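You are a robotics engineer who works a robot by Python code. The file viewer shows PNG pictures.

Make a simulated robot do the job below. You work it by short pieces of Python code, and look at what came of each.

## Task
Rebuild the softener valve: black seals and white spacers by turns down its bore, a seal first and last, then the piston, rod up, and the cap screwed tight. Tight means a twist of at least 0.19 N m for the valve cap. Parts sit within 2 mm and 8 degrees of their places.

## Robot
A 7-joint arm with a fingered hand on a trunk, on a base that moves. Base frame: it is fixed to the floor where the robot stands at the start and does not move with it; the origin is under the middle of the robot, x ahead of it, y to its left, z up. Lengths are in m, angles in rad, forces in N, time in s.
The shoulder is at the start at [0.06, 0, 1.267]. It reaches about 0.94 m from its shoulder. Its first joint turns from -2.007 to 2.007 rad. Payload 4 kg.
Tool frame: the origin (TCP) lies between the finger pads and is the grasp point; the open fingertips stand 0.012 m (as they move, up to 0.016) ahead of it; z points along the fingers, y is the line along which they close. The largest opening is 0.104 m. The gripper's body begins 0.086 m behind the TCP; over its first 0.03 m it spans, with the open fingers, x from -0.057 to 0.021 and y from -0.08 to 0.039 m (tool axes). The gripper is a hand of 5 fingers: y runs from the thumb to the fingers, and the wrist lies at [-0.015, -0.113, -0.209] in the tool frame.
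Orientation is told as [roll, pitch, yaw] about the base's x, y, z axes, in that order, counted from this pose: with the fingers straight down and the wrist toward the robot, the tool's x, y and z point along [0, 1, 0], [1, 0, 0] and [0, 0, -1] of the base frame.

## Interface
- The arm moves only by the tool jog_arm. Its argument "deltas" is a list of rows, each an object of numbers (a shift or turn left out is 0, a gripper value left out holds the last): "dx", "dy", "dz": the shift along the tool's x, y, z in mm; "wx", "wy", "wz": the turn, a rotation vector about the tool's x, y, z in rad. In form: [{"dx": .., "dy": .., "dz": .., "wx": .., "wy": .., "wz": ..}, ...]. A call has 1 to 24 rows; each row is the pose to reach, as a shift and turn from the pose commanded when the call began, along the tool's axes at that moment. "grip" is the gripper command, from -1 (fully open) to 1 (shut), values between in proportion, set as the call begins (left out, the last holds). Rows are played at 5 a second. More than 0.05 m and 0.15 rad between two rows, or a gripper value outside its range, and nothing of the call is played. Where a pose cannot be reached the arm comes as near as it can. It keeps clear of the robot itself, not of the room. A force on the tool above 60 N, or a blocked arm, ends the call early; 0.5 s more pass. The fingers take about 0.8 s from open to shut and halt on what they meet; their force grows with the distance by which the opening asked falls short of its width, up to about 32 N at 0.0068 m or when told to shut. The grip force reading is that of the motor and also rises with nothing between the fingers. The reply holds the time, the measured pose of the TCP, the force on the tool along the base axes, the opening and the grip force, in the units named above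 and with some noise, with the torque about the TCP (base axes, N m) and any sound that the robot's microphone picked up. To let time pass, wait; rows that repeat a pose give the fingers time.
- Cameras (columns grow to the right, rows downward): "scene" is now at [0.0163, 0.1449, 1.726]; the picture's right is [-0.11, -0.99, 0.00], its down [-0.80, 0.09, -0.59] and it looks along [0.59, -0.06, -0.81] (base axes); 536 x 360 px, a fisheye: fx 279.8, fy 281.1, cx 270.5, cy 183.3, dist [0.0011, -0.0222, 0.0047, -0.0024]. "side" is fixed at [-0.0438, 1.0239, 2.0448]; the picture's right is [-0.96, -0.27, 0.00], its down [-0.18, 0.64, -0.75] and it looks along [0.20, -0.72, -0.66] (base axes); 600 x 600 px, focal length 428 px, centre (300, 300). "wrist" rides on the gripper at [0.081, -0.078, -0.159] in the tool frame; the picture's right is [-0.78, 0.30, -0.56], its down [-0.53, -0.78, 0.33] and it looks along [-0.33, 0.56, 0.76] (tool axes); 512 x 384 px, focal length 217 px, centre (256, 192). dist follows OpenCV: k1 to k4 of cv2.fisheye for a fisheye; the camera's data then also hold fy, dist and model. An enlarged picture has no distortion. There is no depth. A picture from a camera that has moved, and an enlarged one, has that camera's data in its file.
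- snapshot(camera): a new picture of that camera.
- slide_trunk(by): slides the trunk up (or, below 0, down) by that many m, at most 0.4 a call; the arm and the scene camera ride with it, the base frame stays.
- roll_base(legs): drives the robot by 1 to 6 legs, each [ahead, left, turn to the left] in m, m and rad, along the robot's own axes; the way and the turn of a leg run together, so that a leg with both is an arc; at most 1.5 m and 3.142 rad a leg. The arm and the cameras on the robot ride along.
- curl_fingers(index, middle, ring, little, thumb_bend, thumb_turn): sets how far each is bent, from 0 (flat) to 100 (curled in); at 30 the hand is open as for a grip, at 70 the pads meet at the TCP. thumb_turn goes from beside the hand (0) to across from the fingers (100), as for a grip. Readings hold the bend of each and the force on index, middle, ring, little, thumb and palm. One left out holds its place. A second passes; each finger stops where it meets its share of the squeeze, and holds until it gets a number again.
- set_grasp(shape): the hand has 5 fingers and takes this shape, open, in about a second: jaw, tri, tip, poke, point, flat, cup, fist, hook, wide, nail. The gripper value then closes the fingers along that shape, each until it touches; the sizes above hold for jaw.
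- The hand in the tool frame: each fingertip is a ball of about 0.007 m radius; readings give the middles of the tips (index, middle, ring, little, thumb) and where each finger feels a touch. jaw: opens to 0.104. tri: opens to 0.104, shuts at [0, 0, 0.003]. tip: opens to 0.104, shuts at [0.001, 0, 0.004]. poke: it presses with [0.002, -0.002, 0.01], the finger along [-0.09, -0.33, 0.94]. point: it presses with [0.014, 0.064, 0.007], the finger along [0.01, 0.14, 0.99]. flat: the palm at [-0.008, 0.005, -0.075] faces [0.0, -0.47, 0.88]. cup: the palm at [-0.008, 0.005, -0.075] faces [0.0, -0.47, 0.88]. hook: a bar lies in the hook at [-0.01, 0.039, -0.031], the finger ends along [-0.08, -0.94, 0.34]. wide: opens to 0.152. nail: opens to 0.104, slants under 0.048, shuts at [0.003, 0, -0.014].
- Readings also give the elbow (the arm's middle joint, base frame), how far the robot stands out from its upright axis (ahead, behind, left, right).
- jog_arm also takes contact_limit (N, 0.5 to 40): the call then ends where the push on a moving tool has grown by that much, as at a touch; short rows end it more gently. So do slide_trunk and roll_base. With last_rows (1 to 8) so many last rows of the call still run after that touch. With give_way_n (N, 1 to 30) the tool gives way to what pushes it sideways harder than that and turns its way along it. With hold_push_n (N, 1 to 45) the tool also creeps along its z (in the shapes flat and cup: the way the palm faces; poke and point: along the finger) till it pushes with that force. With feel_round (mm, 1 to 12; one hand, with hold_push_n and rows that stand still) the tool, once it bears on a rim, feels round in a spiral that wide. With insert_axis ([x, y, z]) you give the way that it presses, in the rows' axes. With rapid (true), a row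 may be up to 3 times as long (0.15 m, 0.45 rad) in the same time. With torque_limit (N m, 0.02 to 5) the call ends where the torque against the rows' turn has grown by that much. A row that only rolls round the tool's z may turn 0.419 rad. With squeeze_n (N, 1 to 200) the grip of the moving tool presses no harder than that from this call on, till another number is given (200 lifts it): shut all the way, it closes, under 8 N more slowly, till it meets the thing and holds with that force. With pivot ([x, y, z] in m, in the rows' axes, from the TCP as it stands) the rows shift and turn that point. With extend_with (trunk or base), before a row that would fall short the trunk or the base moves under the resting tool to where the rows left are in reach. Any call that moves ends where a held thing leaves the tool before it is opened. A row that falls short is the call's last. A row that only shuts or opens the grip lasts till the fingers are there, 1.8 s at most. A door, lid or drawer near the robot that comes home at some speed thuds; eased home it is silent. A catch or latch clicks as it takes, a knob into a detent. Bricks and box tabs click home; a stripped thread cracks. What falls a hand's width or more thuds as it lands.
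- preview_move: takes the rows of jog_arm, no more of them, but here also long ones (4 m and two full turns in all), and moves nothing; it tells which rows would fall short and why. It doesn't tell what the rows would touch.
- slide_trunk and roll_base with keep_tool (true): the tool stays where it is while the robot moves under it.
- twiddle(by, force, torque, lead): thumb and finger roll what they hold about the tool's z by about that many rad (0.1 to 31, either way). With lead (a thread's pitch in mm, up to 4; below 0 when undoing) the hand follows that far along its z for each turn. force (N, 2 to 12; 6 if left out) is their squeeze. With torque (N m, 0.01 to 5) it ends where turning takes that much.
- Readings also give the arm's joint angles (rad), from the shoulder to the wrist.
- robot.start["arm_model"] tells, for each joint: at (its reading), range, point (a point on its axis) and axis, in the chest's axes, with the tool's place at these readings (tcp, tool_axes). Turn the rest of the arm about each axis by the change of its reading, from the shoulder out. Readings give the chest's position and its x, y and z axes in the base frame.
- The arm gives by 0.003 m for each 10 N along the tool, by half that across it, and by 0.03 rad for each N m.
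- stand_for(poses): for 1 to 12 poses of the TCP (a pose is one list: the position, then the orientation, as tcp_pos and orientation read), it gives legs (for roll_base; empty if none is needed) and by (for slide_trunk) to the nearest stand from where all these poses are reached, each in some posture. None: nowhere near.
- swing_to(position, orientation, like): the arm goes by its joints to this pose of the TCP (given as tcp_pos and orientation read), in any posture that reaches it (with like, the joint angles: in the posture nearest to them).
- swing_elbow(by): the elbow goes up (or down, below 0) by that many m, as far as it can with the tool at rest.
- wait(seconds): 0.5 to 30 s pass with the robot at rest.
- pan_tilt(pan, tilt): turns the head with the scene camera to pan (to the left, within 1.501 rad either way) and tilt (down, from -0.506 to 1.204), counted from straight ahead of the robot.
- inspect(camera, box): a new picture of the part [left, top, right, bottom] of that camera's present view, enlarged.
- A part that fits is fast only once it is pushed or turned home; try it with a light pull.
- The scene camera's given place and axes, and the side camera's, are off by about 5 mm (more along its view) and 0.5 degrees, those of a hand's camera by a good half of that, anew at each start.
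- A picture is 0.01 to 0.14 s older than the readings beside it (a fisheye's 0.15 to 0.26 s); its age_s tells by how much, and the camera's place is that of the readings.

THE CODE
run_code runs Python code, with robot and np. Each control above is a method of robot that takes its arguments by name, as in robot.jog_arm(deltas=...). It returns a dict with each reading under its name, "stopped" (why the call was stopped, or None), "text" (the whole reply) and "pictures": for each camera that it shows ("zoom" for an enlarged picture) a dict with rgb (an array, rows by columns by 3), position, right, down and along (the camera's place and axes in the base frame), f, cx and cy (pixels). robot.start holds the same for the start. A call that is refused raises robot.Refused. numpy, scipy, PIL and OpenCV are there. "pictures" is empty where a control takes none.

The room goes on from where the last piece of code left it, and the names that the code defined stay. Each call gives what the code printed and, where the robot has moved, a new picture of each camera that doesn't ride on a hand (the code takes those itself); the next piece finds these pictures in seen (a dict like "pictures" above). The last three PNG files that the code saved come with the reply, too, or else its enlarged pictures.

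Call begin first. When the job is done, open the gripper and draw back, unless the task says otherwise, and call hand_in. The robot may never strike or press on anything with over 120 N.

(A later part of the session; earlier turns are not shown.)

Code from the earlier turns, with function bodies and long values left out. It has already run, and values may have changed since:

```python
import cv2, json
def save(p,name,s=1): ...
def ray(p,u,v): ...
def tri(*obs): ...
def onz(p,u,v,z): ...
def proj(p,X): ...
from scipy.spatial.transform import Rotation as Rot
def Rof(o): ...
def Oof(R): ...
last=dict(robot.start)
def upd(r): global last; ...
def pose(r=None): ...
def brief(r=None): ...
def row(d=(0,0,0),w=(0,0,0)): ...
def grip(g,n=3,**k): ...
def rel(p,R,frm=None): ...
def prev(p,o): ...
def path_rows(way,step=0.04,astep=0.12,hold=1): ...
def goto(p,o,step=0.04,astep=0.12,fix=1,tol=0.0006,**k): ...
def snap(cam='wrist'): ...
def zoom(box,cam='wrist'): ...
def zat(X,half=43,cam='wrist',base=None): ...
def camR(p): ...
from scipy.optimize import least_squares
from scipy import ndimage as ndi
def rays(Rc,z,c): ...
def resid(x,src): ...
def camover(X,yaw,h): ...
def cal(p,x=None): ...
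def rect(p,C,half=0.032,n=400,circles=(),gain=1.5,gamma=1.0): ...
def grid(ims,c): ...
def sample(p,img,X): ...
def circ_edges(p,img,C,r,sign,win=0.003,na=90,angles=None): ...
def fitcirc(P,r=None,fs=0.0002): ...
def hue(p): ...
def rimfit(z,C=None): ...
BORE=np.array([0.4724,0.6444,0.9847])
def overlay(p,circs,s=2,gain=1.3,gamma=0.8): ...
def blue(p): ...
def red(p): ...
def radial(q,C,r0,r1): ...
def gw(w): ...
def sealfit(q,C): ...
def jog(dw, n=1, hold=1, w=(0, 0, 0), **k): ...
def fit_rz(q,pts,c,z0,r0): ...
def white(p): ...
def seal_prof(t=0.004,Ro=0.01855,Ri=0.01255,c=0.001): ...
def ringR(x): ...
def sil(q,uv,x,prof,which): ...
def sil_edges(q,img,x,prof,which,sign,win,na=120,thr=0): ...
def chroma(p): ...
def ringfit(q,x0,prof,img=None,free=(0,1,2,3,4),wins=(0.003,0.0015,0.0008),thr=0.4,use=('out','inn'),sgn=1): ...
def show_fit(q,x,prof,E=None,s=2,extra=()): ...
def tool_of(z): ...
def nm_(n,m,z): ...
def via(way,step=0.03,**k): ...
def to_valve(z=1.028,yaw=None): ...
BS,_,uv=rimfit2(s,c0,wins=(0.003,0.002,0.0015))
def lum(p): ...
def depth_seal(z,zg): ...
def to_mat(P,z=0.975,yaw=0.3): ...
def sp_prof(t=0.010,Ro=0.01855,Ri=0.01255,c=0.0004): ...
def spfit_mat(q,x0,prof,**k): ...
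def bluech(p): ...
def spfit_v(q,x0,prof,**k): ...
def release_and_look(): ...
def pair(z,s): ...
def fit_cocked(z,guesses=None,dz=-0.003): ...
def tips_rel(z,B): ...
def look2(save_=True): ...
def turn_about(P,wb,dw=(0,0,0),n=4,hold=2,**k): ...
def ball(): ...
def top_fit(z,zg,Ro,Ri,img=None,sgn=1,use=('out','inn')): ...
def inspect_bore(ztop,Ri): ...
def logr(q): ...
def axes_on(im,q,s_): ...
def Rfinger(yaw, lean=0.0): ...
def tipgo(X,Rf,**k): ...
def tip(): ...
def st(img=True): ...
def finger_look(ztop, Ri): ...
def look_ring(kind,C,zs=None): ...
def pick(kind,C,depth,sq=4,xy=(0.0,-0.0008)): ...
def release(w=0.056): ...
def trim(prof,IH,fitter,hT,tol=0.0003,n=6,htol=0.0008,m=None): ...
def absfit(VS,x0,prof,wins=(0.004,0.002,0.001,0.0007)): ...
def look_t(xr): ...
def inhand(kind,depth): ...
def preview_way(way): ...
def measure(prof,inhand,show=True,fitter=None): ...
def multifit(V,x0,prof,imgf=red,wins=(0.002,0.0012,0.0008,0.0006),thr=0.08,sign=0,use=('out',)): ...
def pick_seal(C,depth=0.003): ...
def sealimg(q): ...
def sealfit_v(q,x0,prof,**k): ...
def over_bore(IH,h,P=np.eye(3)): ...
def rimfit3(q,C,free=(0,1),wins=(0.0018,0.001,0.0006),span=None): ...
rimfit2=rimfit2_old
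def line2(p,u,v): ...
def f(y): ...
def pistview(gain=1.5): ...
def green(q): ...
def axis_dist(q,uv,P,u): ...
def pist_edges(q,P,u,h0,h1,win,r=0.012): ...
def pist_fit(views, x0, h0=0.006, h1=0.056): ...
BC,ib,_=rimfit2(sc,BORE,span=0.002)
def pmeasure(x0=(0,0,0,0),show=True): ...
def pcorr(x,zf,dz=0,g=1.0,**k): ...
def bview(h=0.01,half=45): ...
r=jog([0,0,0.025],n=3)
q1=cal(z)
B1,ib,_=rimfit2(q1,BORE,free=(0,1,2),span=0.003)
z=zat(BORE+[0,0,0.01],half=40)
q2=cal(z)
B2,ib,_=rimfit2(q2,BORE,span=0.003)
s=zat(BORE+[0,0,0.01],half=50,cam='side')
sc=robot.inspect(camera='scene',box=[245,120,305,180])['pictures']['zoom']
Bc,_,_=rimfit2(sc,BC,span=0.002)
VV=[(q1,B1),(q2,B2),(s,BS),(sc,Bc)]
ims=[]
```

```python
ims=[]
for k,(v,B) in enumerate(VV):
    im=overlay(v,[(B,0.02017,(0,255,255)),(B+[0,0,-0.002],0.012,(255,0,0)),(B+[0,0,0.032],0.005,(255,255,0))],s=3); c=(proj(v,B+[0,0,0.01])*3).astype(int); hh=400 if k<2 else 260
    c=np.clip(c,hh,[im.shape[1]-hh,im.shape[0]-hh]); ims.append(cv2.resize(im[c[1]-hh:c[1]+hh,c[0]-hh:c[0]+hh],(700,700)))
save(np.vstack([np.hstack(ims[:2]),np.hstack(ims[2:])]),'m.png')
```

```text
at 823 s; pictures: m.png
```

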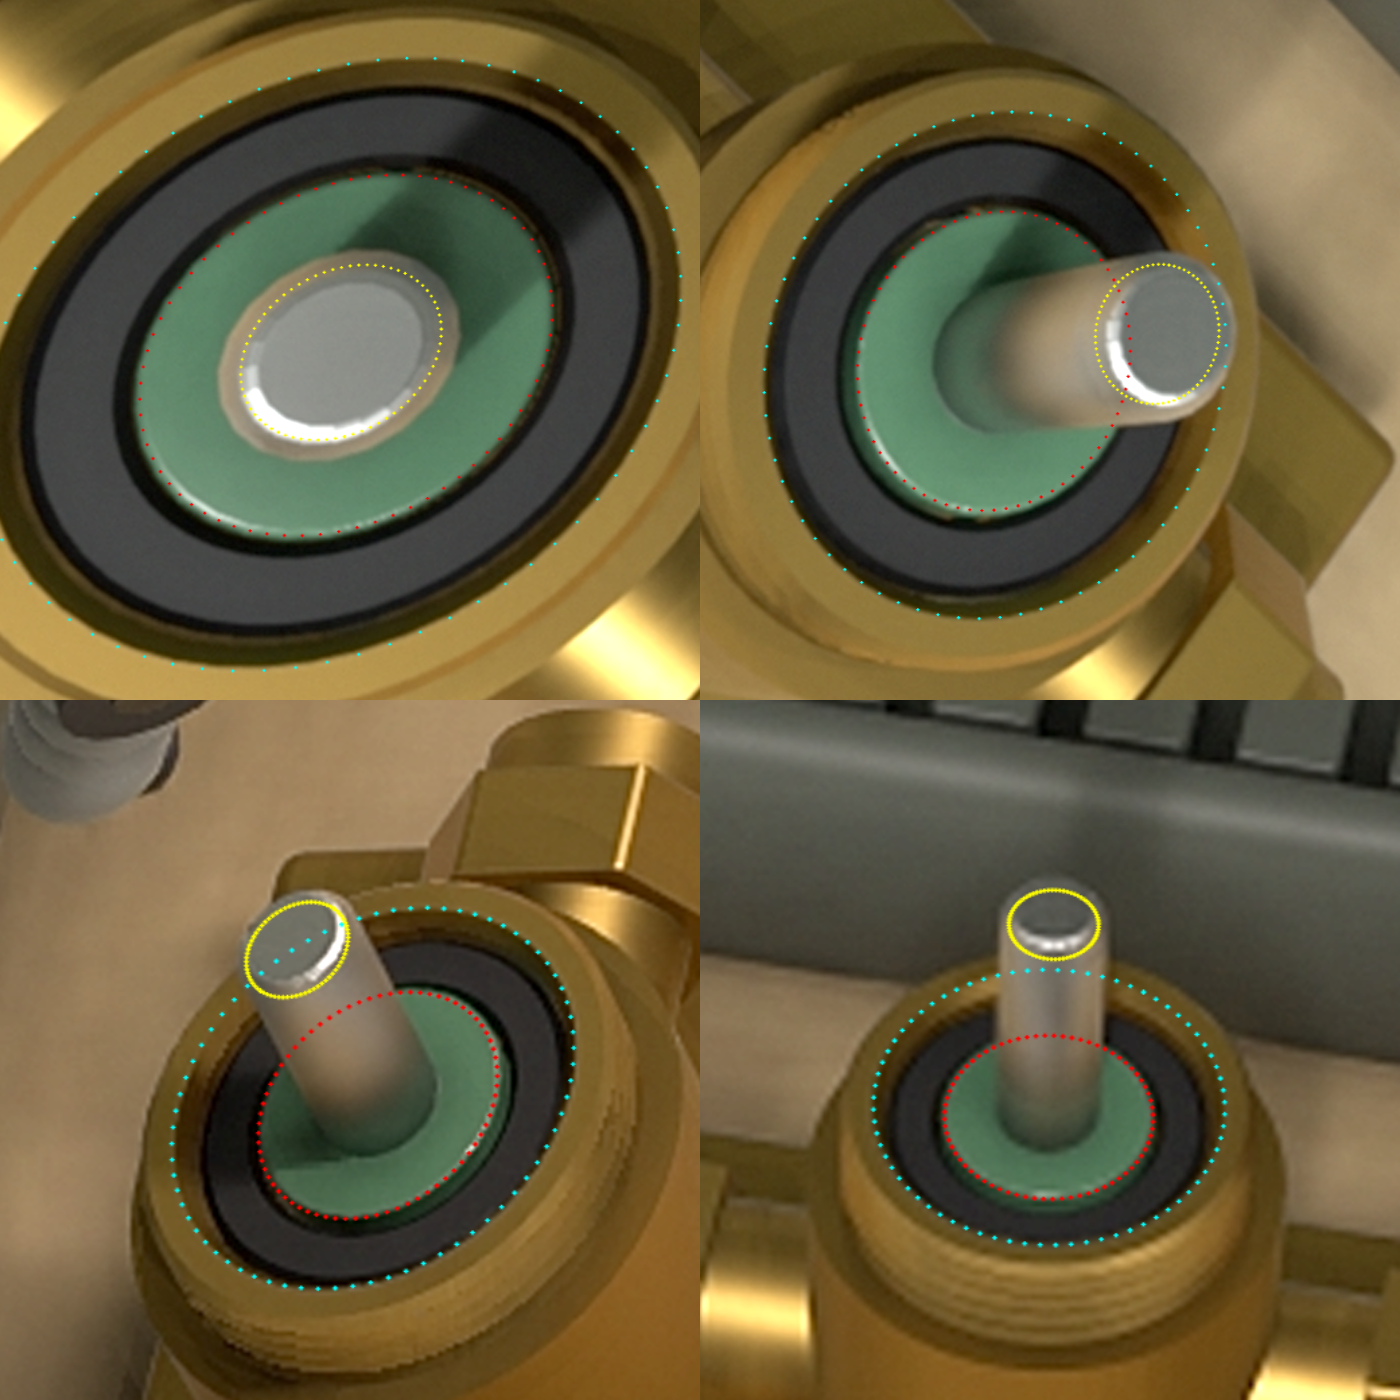

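```python
way=[([0.48,0.62,1.10],[0,0,0.5]),(nm_(0.50,0.25,1.12),[0,0,0.3])]
print(preview_way(way)); r=via(way,step=0.04); brief(); print(r['joint angles'],r['elbow'],r['stands out'])
r=robot.pan_tilt(pan=-0.9,tilt=1.0); upd(r)
CAP=np.array([0.7826,-0.448,0.9285])
print(robot.stand_for(poses=[[CAP[0],CAP[1],0.92,0,0,0.3],[CAP[0],CAP[1],1.08,0,0,0.3]])['text'])
```

```text
every row is in reach
t 825.5 p [0.4043 0.3859 1.124 ] o [ 0.005 -0.001  0.3  ] F [-0.7, -0.8, 0.1] M [0.01, 0.01, -0.03] w 0.0272 g 0.0 ff [0.0, 0.1, 0.0, 0.0, 0.0, 0.1]  
[0.538, 0.187, 0.661, 2.299, -1.307, 0.161, 1.326] [0.1056, 0.2195, 1.6005] [0.509, 0.276, 0.276, 0.276]
legs: [[0.075, -0.45, 0.0]]
by: 0.0
at 827 s; pictures: scene, side
```

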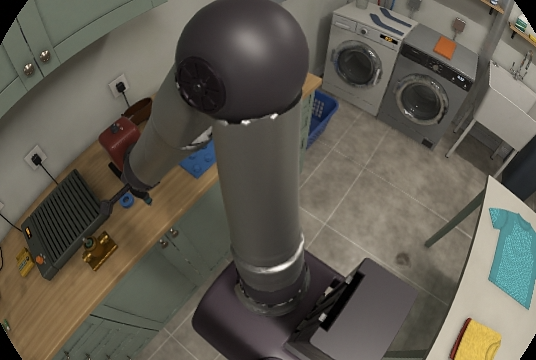

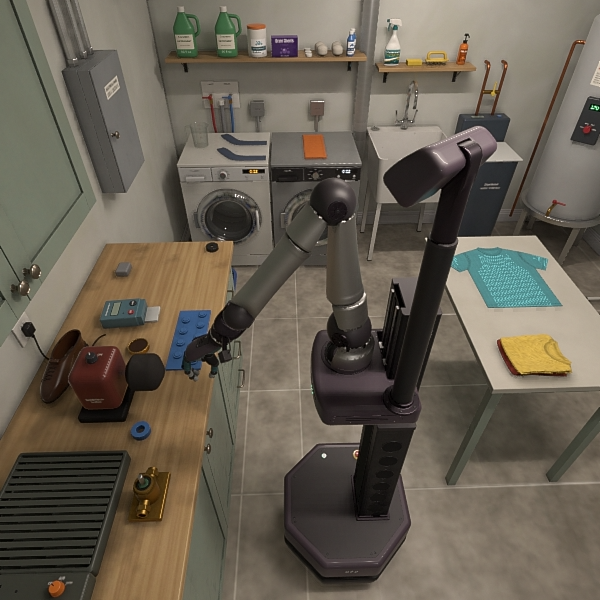

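```python
r=robot.pan_tilt(pan=0.0,tilt=1.0)
r=upd(robot.roll_base(legs=[[0,-0.82,0]])); print(r['text'])
w=snap('wrist'); w['cam']='wrist'; save(w,'z1.png',2)
```

```text
clock: 833.4
tcp_pos: [0.6436, -0.4107, 1.1228]
orientation: [0.001, -0.003, 0.295]
wrist_force: [-0.2, 0.1, -0.3]
moment: [0.0, 0.0, -0.01]
width: 0.0272
grasp_force: 0.1
shape: tri
bend: [60.0, 60.0, 95.0, 96.0, 60.0, 100.0]
finger forces: [0.0, 0.0, 0.0, 0.0, 0.0, 0.0]
fingertips: [[0.0081, 0.0198, 0.0041], [-0.0095, 0.0202, 0.003], [-0.0251, -0.0073, -0.0555], [-0.0353, -0.0078, -0.0617], [-0.0005, -0.0209, 0.003]]
joint angles: [0.538, 0.187, 0.661, 2.297, -1.306, 0.162, 1.323]
elbow: [0.345, -0.5758, 1.5989]
trunk travel left (down, up): [-0.836, 0.154]
robot x, y, heading: [0.2257, -0.5795, 0.291]
stands out: [0.509, 0.276, 0.276, 0.276]
chest position: [0.2252, -0.5776, 1.2569]
chest axes: [[0.9584, 0.2855, -0.0008], [-0.2855, 0.9584, -0.0009], [0.0006, 0.0011, 1.0]]
head pan, tilt: [0.0, 1.0]
at 833 s; pictures: scene, side, z1.png
```

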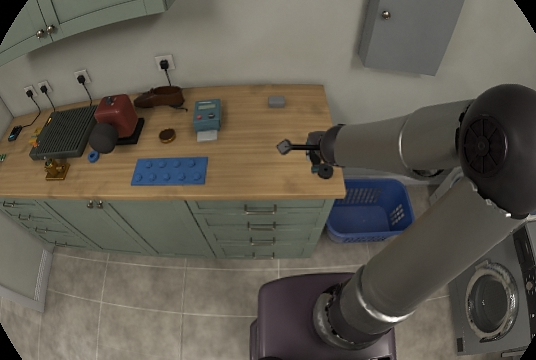

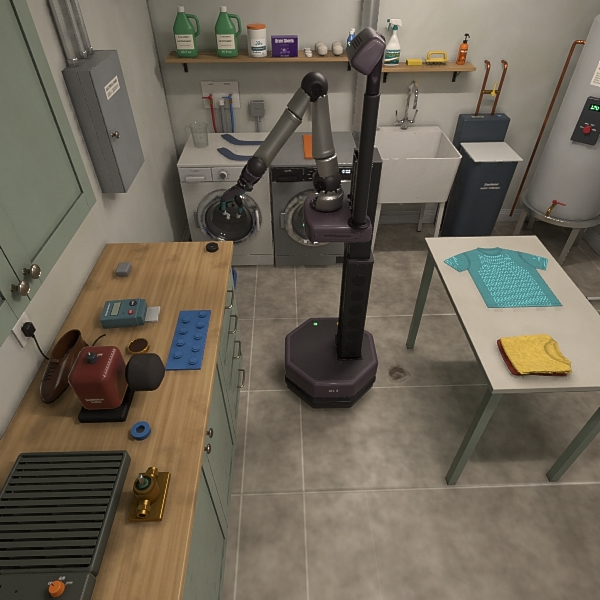

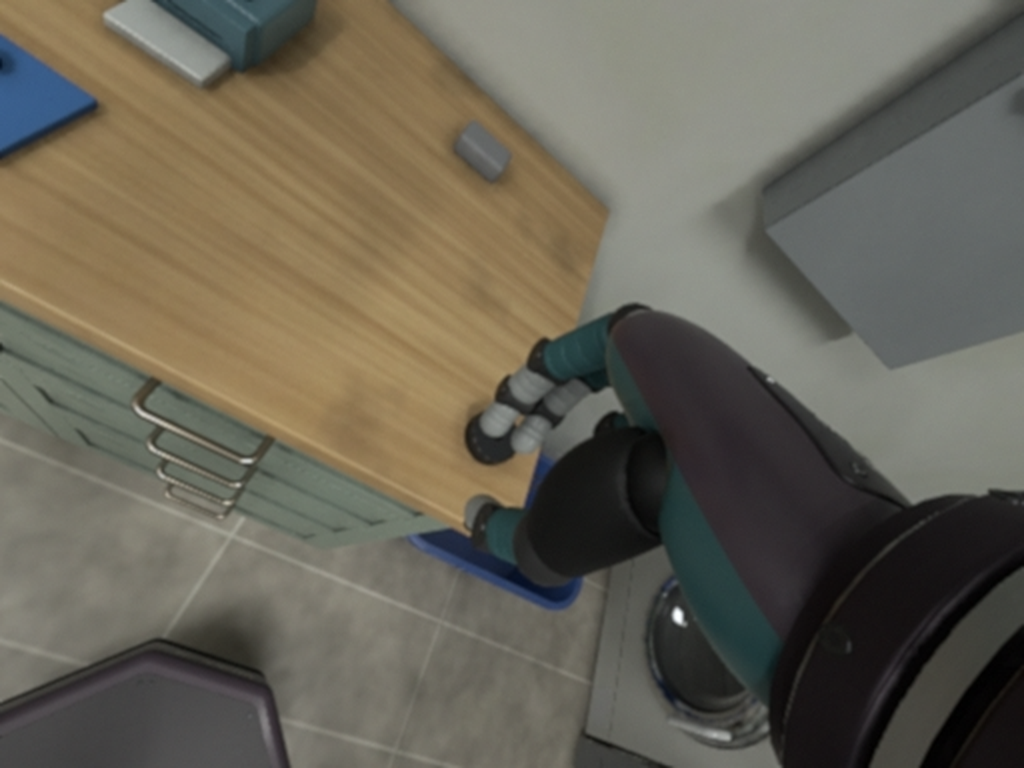

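```python
grip(gw(0.075),n=4)
VC=[]
way=[(camover(CAP,0.3,0.99),[0,0,0.3]),([CAP[0],CAP[1],0.975],[0,0,0.3]),([CAP[0]-0.05,CAP[1]-0.05,0.975],[0,0,0.3])]
print(preview_way(way))
for p,o in way:
    r=goto(p,o,fix=0,step=0.03); upd(robot.wait(seconds=0.5)); brief()
    z=zat(CAP+[0,0,-0.008],half=48); VC.append(cal(z))
sc=robot.inspect(camera='scene',box=[300,145,355,200])['pictures']['zoom']; sc['cam']='scene'
save(np.hstack([overlay(v,[(CAP,0.025,(0,255,255))],s=2,gain=1.7,gamma=0.6)[:,150:870] for v in VC]),'z1.png')
save(overlay(sc,[],gain=1.7,gamma=0.6),'z2.png')
```

```text
every row is in reach
t 838.2 p [ 0.8811 -0.5032  0.9904] o [0.001 0.002 0.301] F [0.5, -1.3, -0.2] M [0.01, -0.01, -0.02] w 0.0743 g 0.1 ff [0.1, 0.1, 0.0, 0.0, 0.0, 0.0]  
t 840.9 p [ 0.781  -0.4461  0.975 ] o [-0.002  0.     0.3  ] F [0.6, -0.4, 0.2] M [-0.03, 0.02, 0.0] w 0.0743 g 0.0 ff [0.0, 0.1, 0.1, 0.0, 0.1, 0.0]  
t 842.6 p [ 0.7345 -0.4982  0.975 ] o [-0.002  0.     0.3  ] F [-0.7, 1.0, -0.6] M [-0.01, 0.03, -0.02] w 0.0743 g 0.1 ff [0.1, 0.1, 0.0, 0.0, 0.0, 0.1]
at 843 s; pictures: scene, side, z2.png
```

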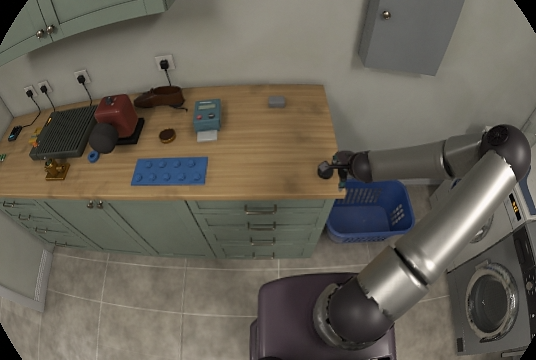

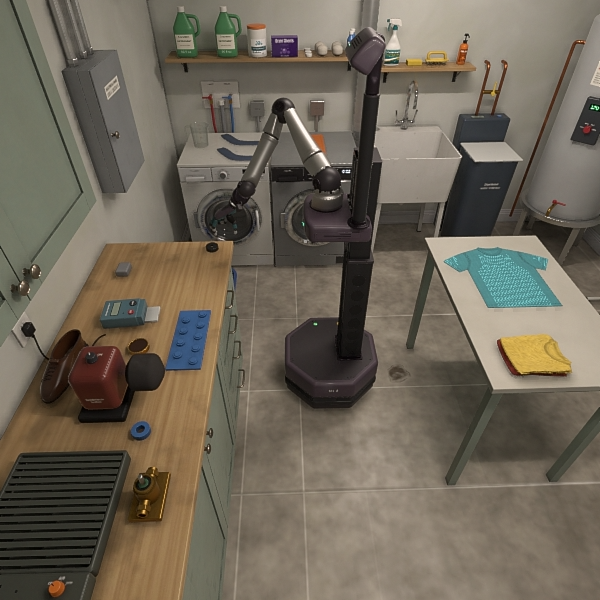

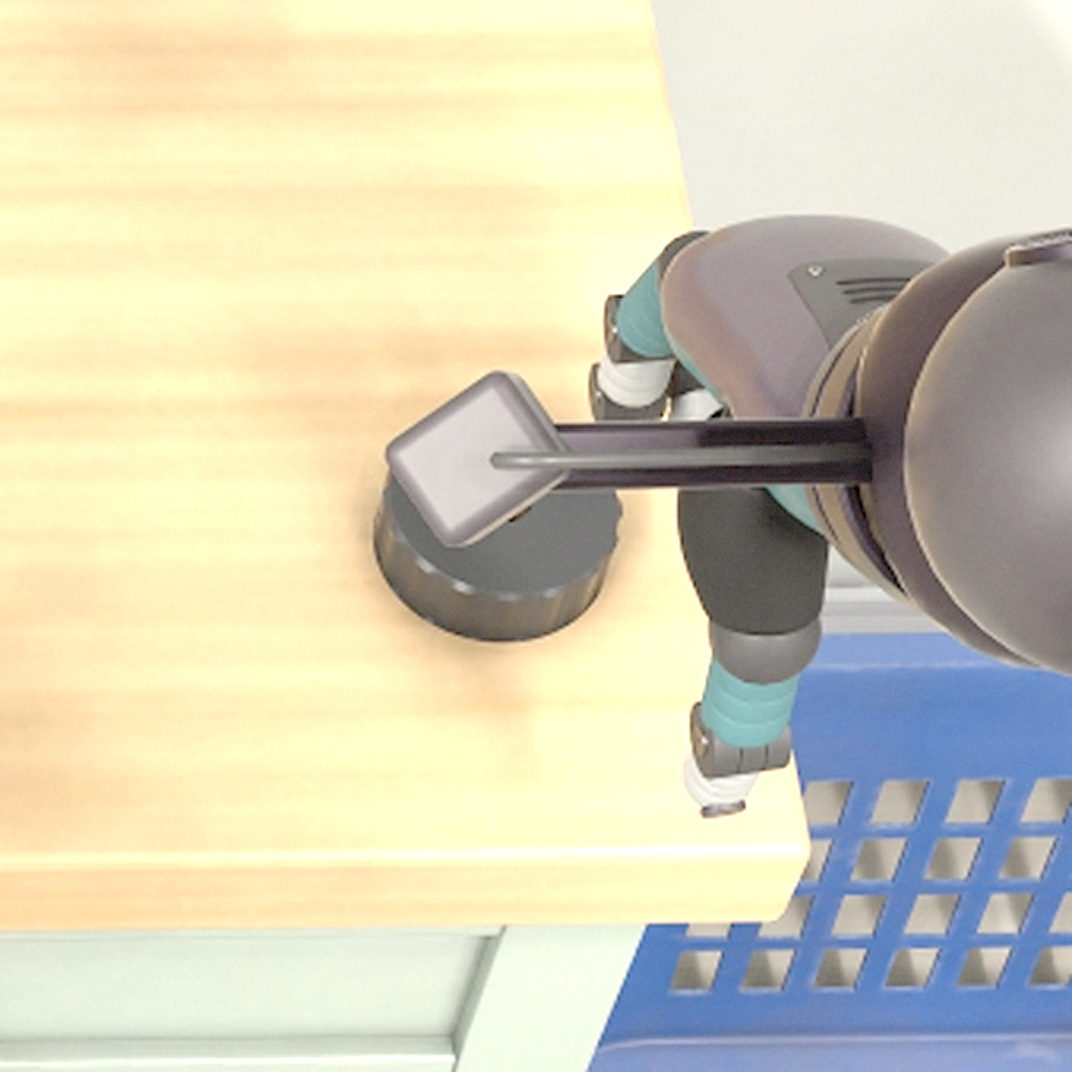

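```python
for i,v in enumerate(VC): save(overlay(v,[(CAP,0.025,(0,255,255))],s=2,gain=1.3,gamma=0.65),'c%d.png'%i)
```

```text
at 843 s; pictures: c0.png, c1.png, c2.png
```

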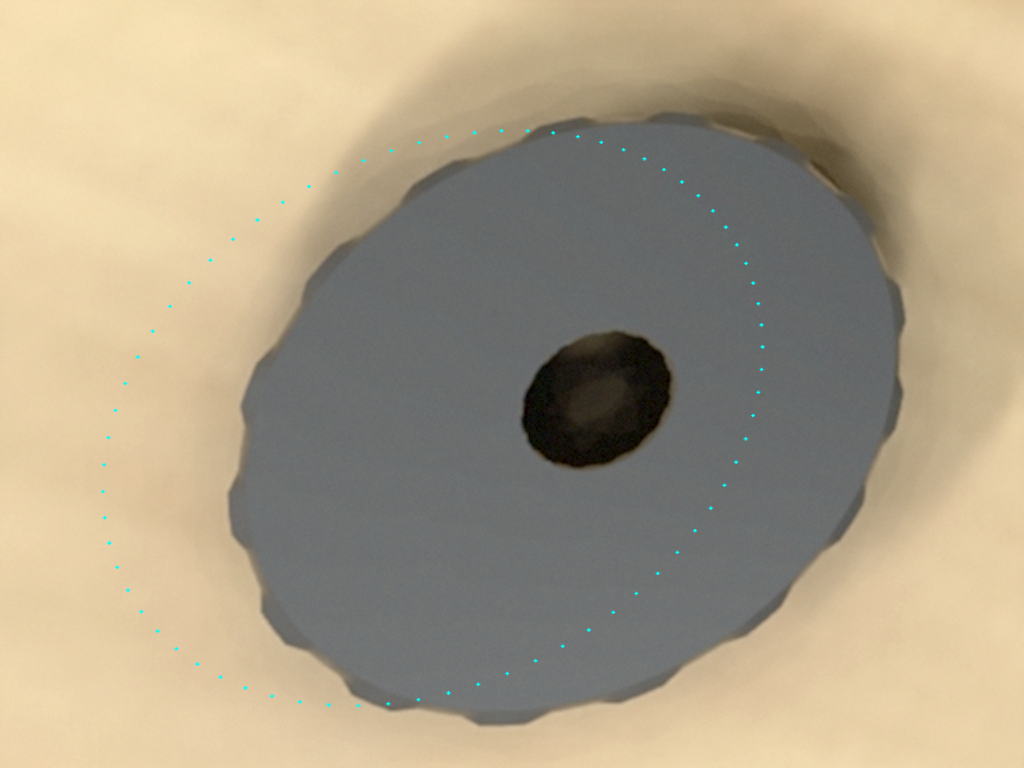

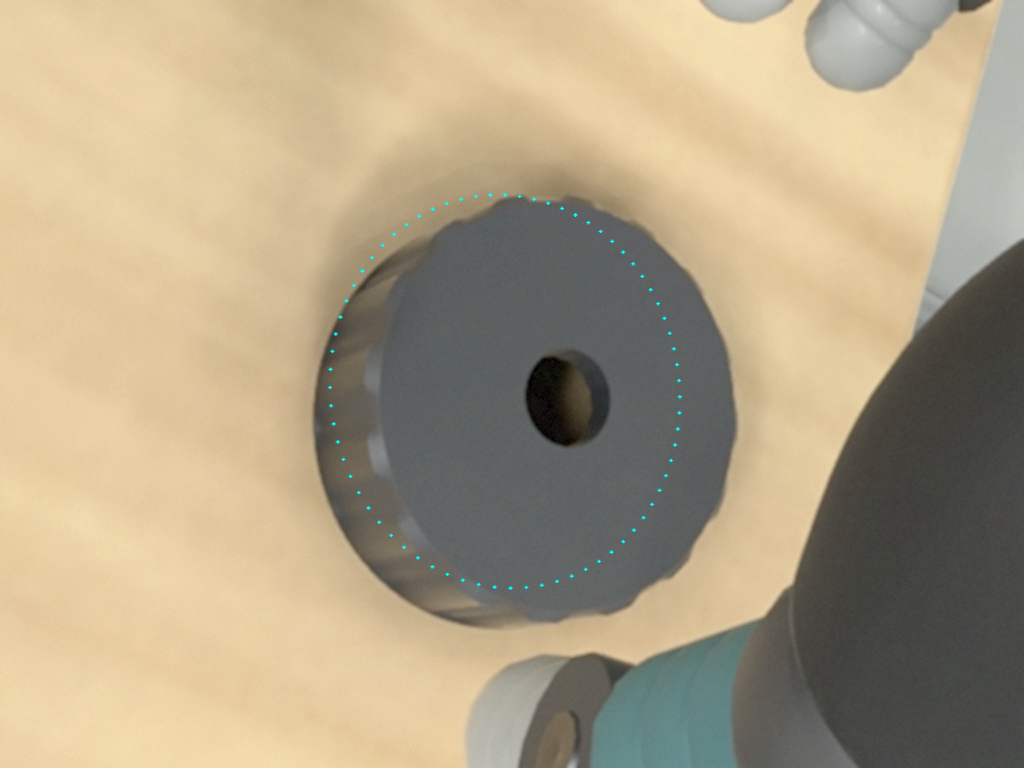

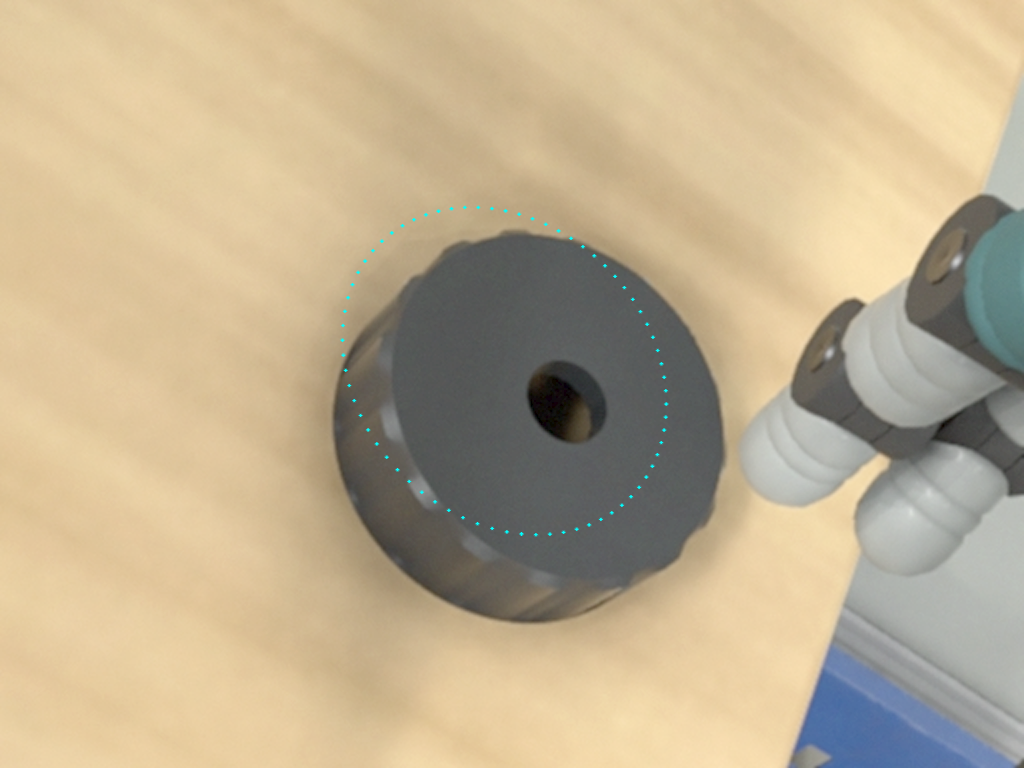

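```python
C,e=tri((VC[0],597/2,399/2),(VC[1],568/2,397.5/2),(VC[2],567/2,402/2)); print(C,e)
CAP=C.copy()
ims=[]
for v,(u_,v_) in zip(VC,[(597,399),(568,397.5),(567,402)]):
    Ci=onz(v,u_/2,v_/2,CAP[2])
    a=rect(v,Ci,half=0.042,n=600,circles=[0.006,0.026,0.027],gain=1.2,gamma=0.65); ims.append(a)
save(np.hstack(ims),'z1.png')
ims=[]
for v,(u_,v_) in zip(VC[1:],[(568,397.5),(567,402)]):
    Ci=onz(v,u_/2,v_/2,CAP[2])
    ims.append(overlay(v,[(np.r_[Ci[:2],0.905],0.027,(255,0,0)),(Ci+[0,0,-0.004],0.006,(0,255,0))],gain=1.2,gamma=0.65)[100:700,250:800])
save(np.hstack(ims),'z2.png',1.4)
```

```text
[ 0.7897 -0.4568  0.9223] [0.0001, 0.0003, 0.0003]
at 843 s; pictures: z1.png, z2.png
```

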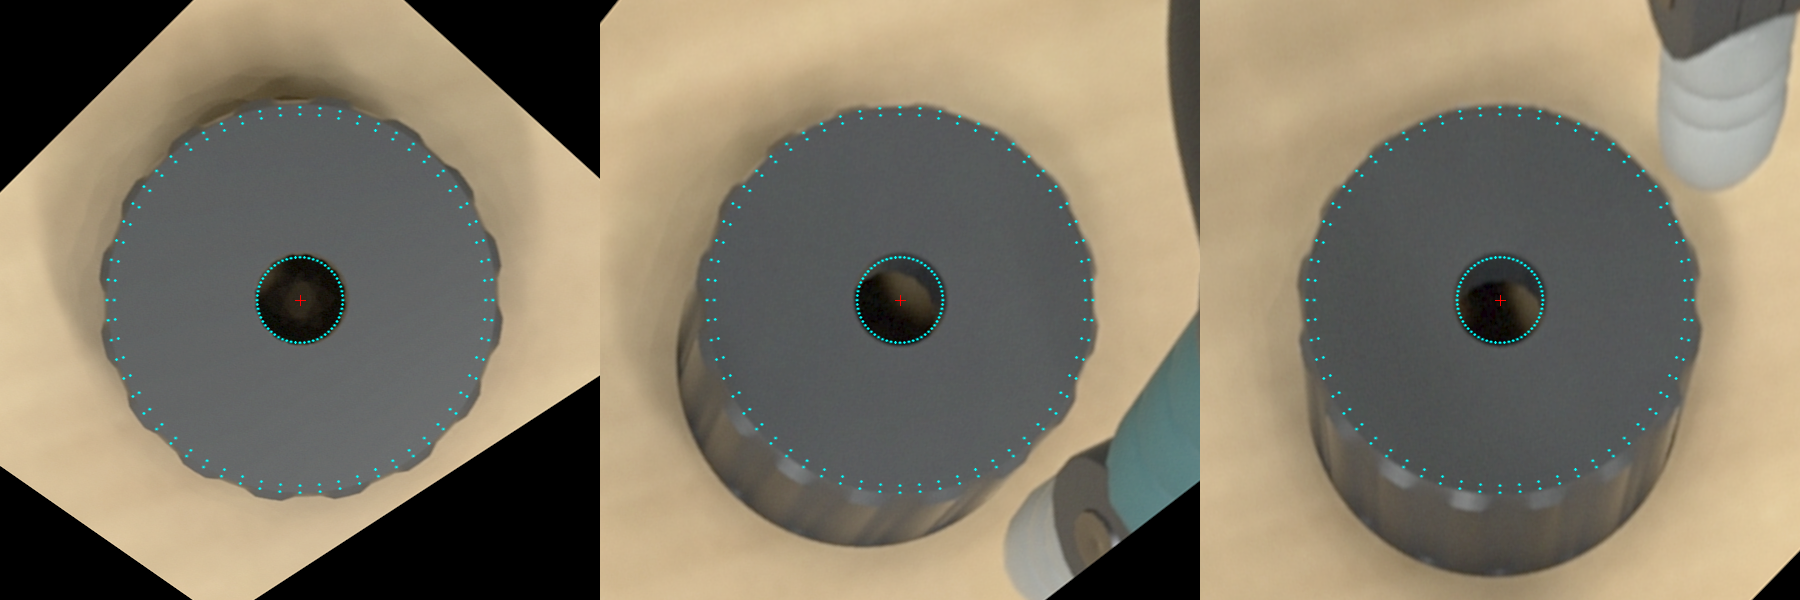

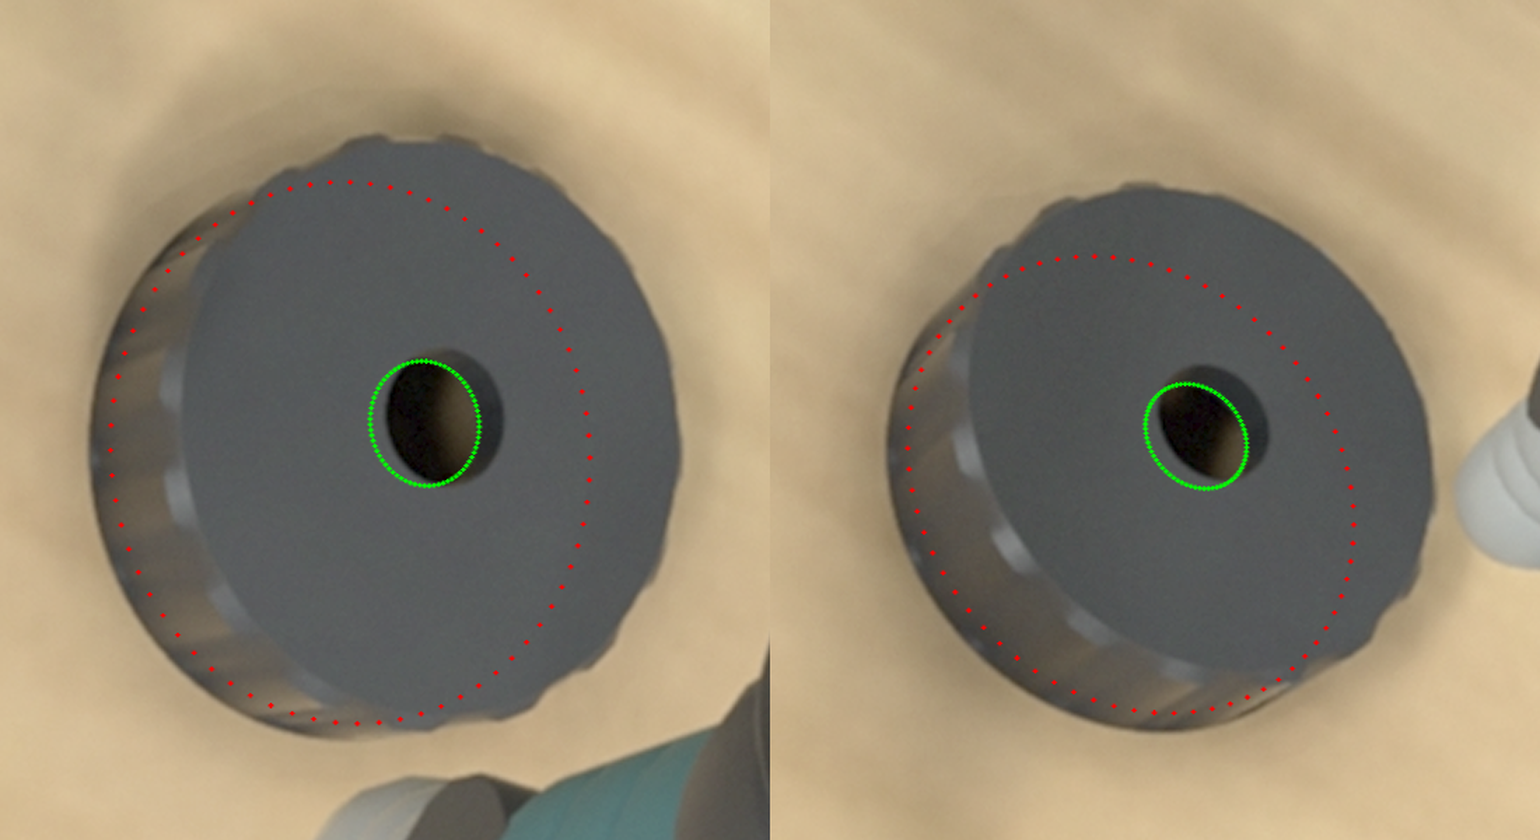

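```python
def capimg(q):
    a=ndi.gaussian_filter(q['rgb'].astype(float),(0.7,0.7,0)); return a
def holefit(q,C,r=0.0064,wins=(0.003,0.001)):
    # top edge of the cap's hole, on the plane z=C[2]
    C=np.array(C,float); a=capimg(q); img=np.log(a[...,1]+10)
    for win in wins:
        P,g=circ_edges(q,img,C,r,1,win=win,na=90)
        f=lambda y:(np.linalg.norm(P[:,:2]-y,axis=1)-r)*1000
        so=least_squares(f,C[:2],loss='cauchy',f_scale=0.15,x_scale=0.001); C[:2]=so.x
    return C,int((np.abs(so.fun)<0.25).sum())
RC=Rof([0,0,0.3])
r=goto([CAP[0],CAP[1],0.975],RC,step=0.02,fix=0)
r=goto([CAP[0],CAP[1],0.943],RC,step=0.01,fix=0,contact_limit=3); upd(robot.wait(seconds=0.5)); brief(); print(last['fingertips'])
z=zat(CAP+[0,0,-0.005],half=55); q=cal(z); Ch,n=holefit(q,CAP); p,R=tool_of(z); print(Ch,n,R.T@(Ch-p)*1000)
save(overlay(q,[(Ch,0.0064,(0,255,255)),(Ch,0.0275,(255,0,0))],gain=1.2,gamma=0.65),'z1.png')
```

```text
t 846.0 p [ 0.7896 -0.4554  0.9432] o [0.01  0.001 0.301] F [0.8, 1.4, -0.8] M [0.0, -0.01, 0.0] w 0.0743 g 0.2 ff [0.1, 0.1, 0.0, 0.0, 0.0, 0.0]  
[[0.0103, 0.0439, 0.0044], [-0.0088, 0.0448, 0.0029], [-0.0251, -0.0073, -0.0555], [-0.0353, -0.0078, -0.0617], [0.0004, -0.0462, 0.0034]]
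[ 0.7891 -0.4573  0.9223] 82 [-1.3616 -1.1966 19.7548]
at 846 s; pictures: scene, side, z1.png
```

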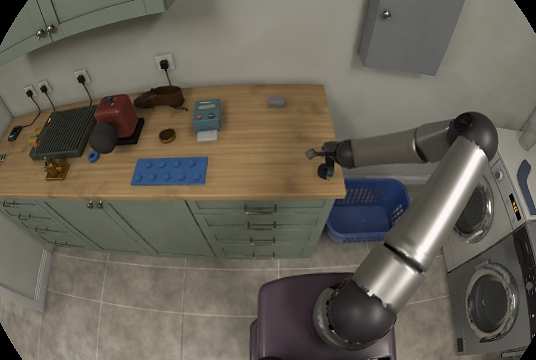

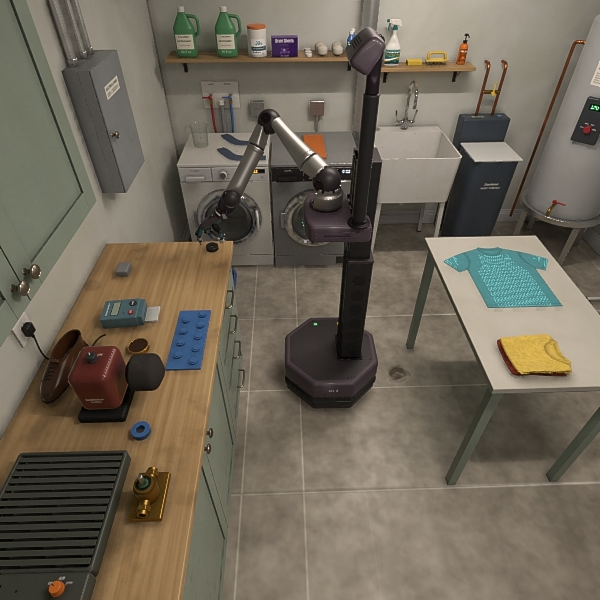

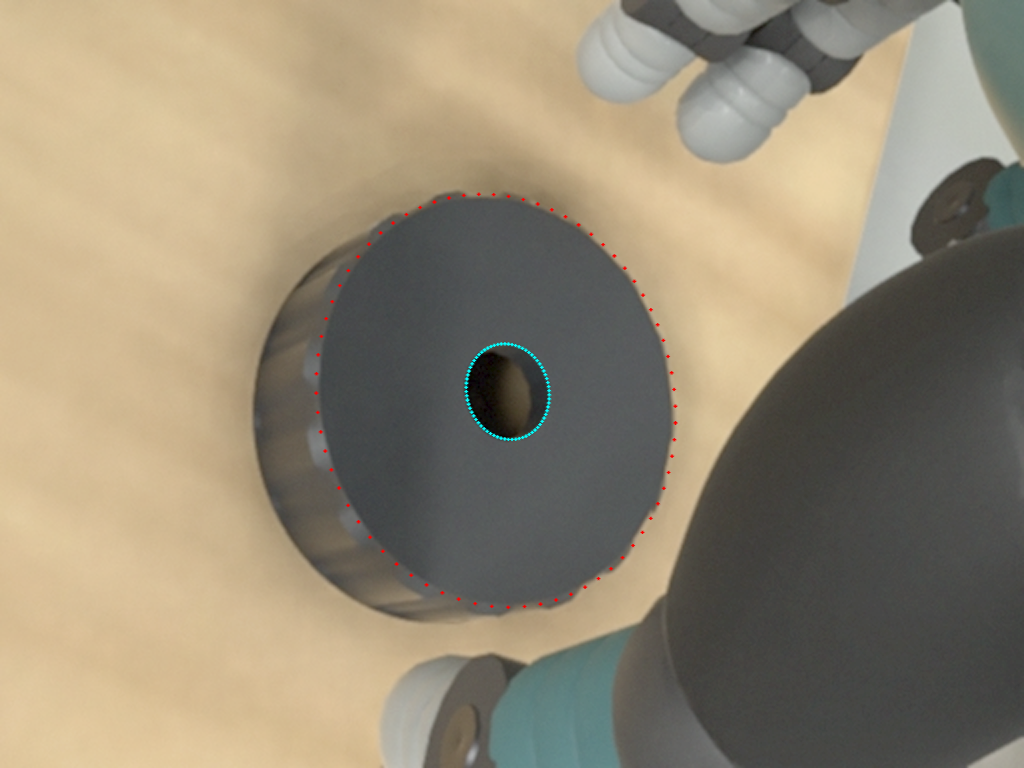

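```python
d=Ch-p
r=jog([d[0],d[1],0],hold=1,w=Rot.from_matrix(RC@R.T).as_rotvec())
r=jog([0,0,0.9185-p[2]],n=6,hold=3,contact_limit=2.5); brief()
z=zat(CAP+[0,0,-0.005],half=55); q=cal(z); Ch,n=holefit(q,CAP); p,R=tool_of(z); print(Ch,n,R.T@(Ch-p)*1000)
save(overlay(q,[(Ch,0.0064,(0,255,255)),(Ch,0.0275,(255,0,0))],gain=1.2,gamma=0.65),'z1.png')
```

```text
t 848.5 p [ 0.7877 -0.4557  0.9192] o [0.001 0.004 0.3  ] F [0.5, 0.5, 0.2] M [0.0, -0.02, -0.03] w 0.0743 g 0.2 ff [0.0, 0.0, 0.0, 0.0, 0.0, 0.1]  
[ 0.7898 -0.4577  0.9223] 82 [-1.13    0.3863 -2.4009]
at 849 s; pictures: scene, side, z1.png
```

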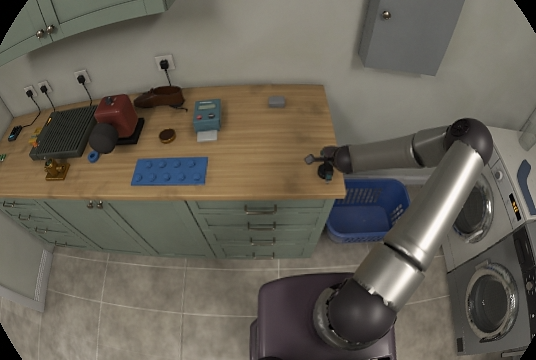

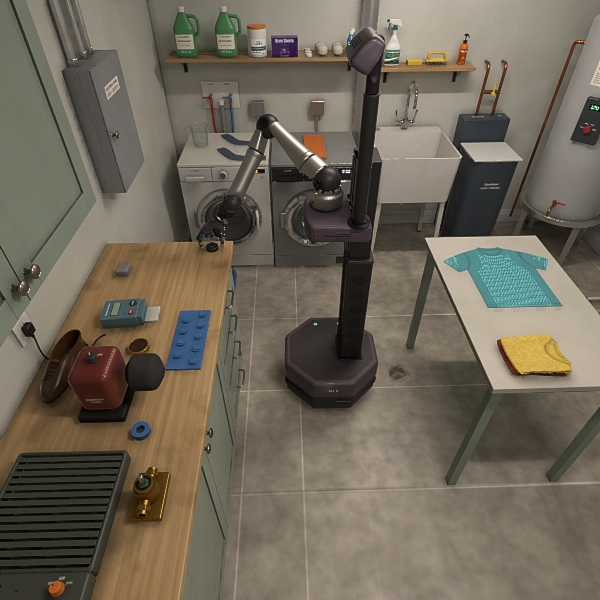

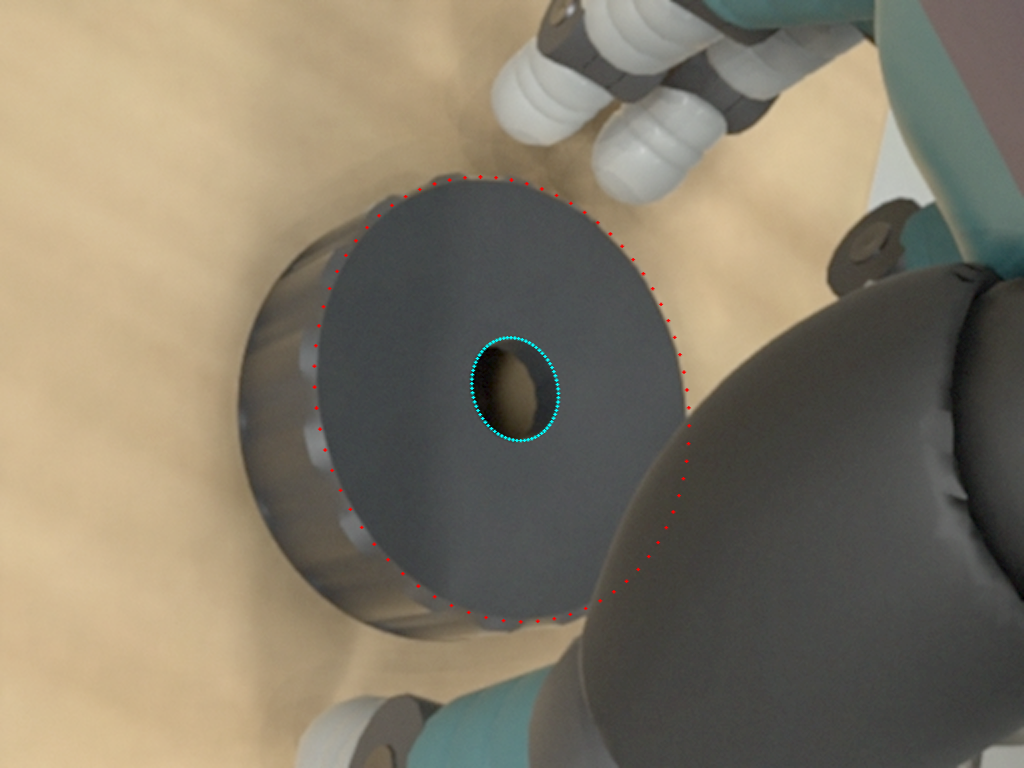

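```python
r=jog(R@np.array([-0.001,0.0006,0.0017]),n=2,hold=3,contact_limit=2.5); brief()
r=grip(1,n=8,squeeze_n=7); brief(); print(r['fingertips'],r['touch'])
z=zat(CAP+[0,0,-0.005],half=55); q=cal(z); Ch,n=holefit(q,CAP); p,R=tool_of(z); IHc=R.T@(Ch-p); print(Ch,n,IHc*1000)
a=overlay(q,[(Ch,0.0064,(0,255,255)),(Ch,0.0275,(255,0,0))],gain=1.2,gamma=0.65)
r=jog([0,0,0.015],n=5,hold=3); brief(); print(r['fingertips'],r['touch'])
z=zat(pose()[0],half=55); q=cal(z); p,R=tool_of(z); Ch,n=holefit(q,p+R@IHc); print(Ch,n,R.T@(Ch-p)*1000)
b=overlay(q,[(Ch,0.0064,(0,255,255)),(Ch,0.0275,(255,0,0))],gain=1.2,gamma=0.65)
save(np.hstack([a[:,100:900],b[:,100:900]]),'z1.png')
```

```text
t 849.7 p [ 0.7888 -0.458   0.9182] o [0.001 0.003 0.3  ] F [-0.5, -0.6, 0.6] M [0.02, 0.01, -0.02] w 0.0743 g 0.0 ff [0.0, 0.0, 0.1, 0.0, 0.0, 0.0]  
t 852.2 p [ 0.7888 -0.4579  0.9184] o [0.001 0.003 0.3  ] F [0.4, 0.4, 0.0] M [0.02, -0.04, -0.02] w 0.0517 g 6.8 ff [4.2, 2.9, 0.1, 0.0, 6.7, 0.1]  
[[0.0091, 0.0322, 0.0036], [-0.0088, 0.0327, 0.0037], [-0.025, -0.0062, -0.0641], [-0.0368, -0.0063, -0.0695], [0.0004, -0.0355, 0.0032]] [[0.0081, 0.0278, 0.0041], [-0.0082, 0.0276, 0.004], None, None, [0.0014, -0.0284, 0.0028]]
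[ 0.7864 -0.4569  0.9223] 80 [ 0.4394 -1.802  -4.8766]
t 853.9 p [ 0.789  -0.4572  0.9331] o [0.001 0.003 0.3  ] F [0.3, -0.7, -0.2] M [0.01, 0.01, 0.02] w 0.0514 g 7.5 ff [3.9, 2.9, 0.1, 0.0, 6.8, 0.0]  
[[0.0091, 0.0322, 0.0036], [-0.0088, 0.0327, 0.0037], [-0.0247, -0.0048, -0.0659], [-0.036, -0.0065, -0.0712], [0.0004, -0.0355, 0.0032]] [[0.0081, 0.0282, 0.0041], [-0.0077, 0.0267, 0.0045], None, None, [-0.0001, -0.0289, 0.0034]]
[ 0.7878 -0.457   0.9373] 73 [ 0.8043 -1.9406 -4.877 ]
at 854 s; pictures: scene, side, z1.png
```

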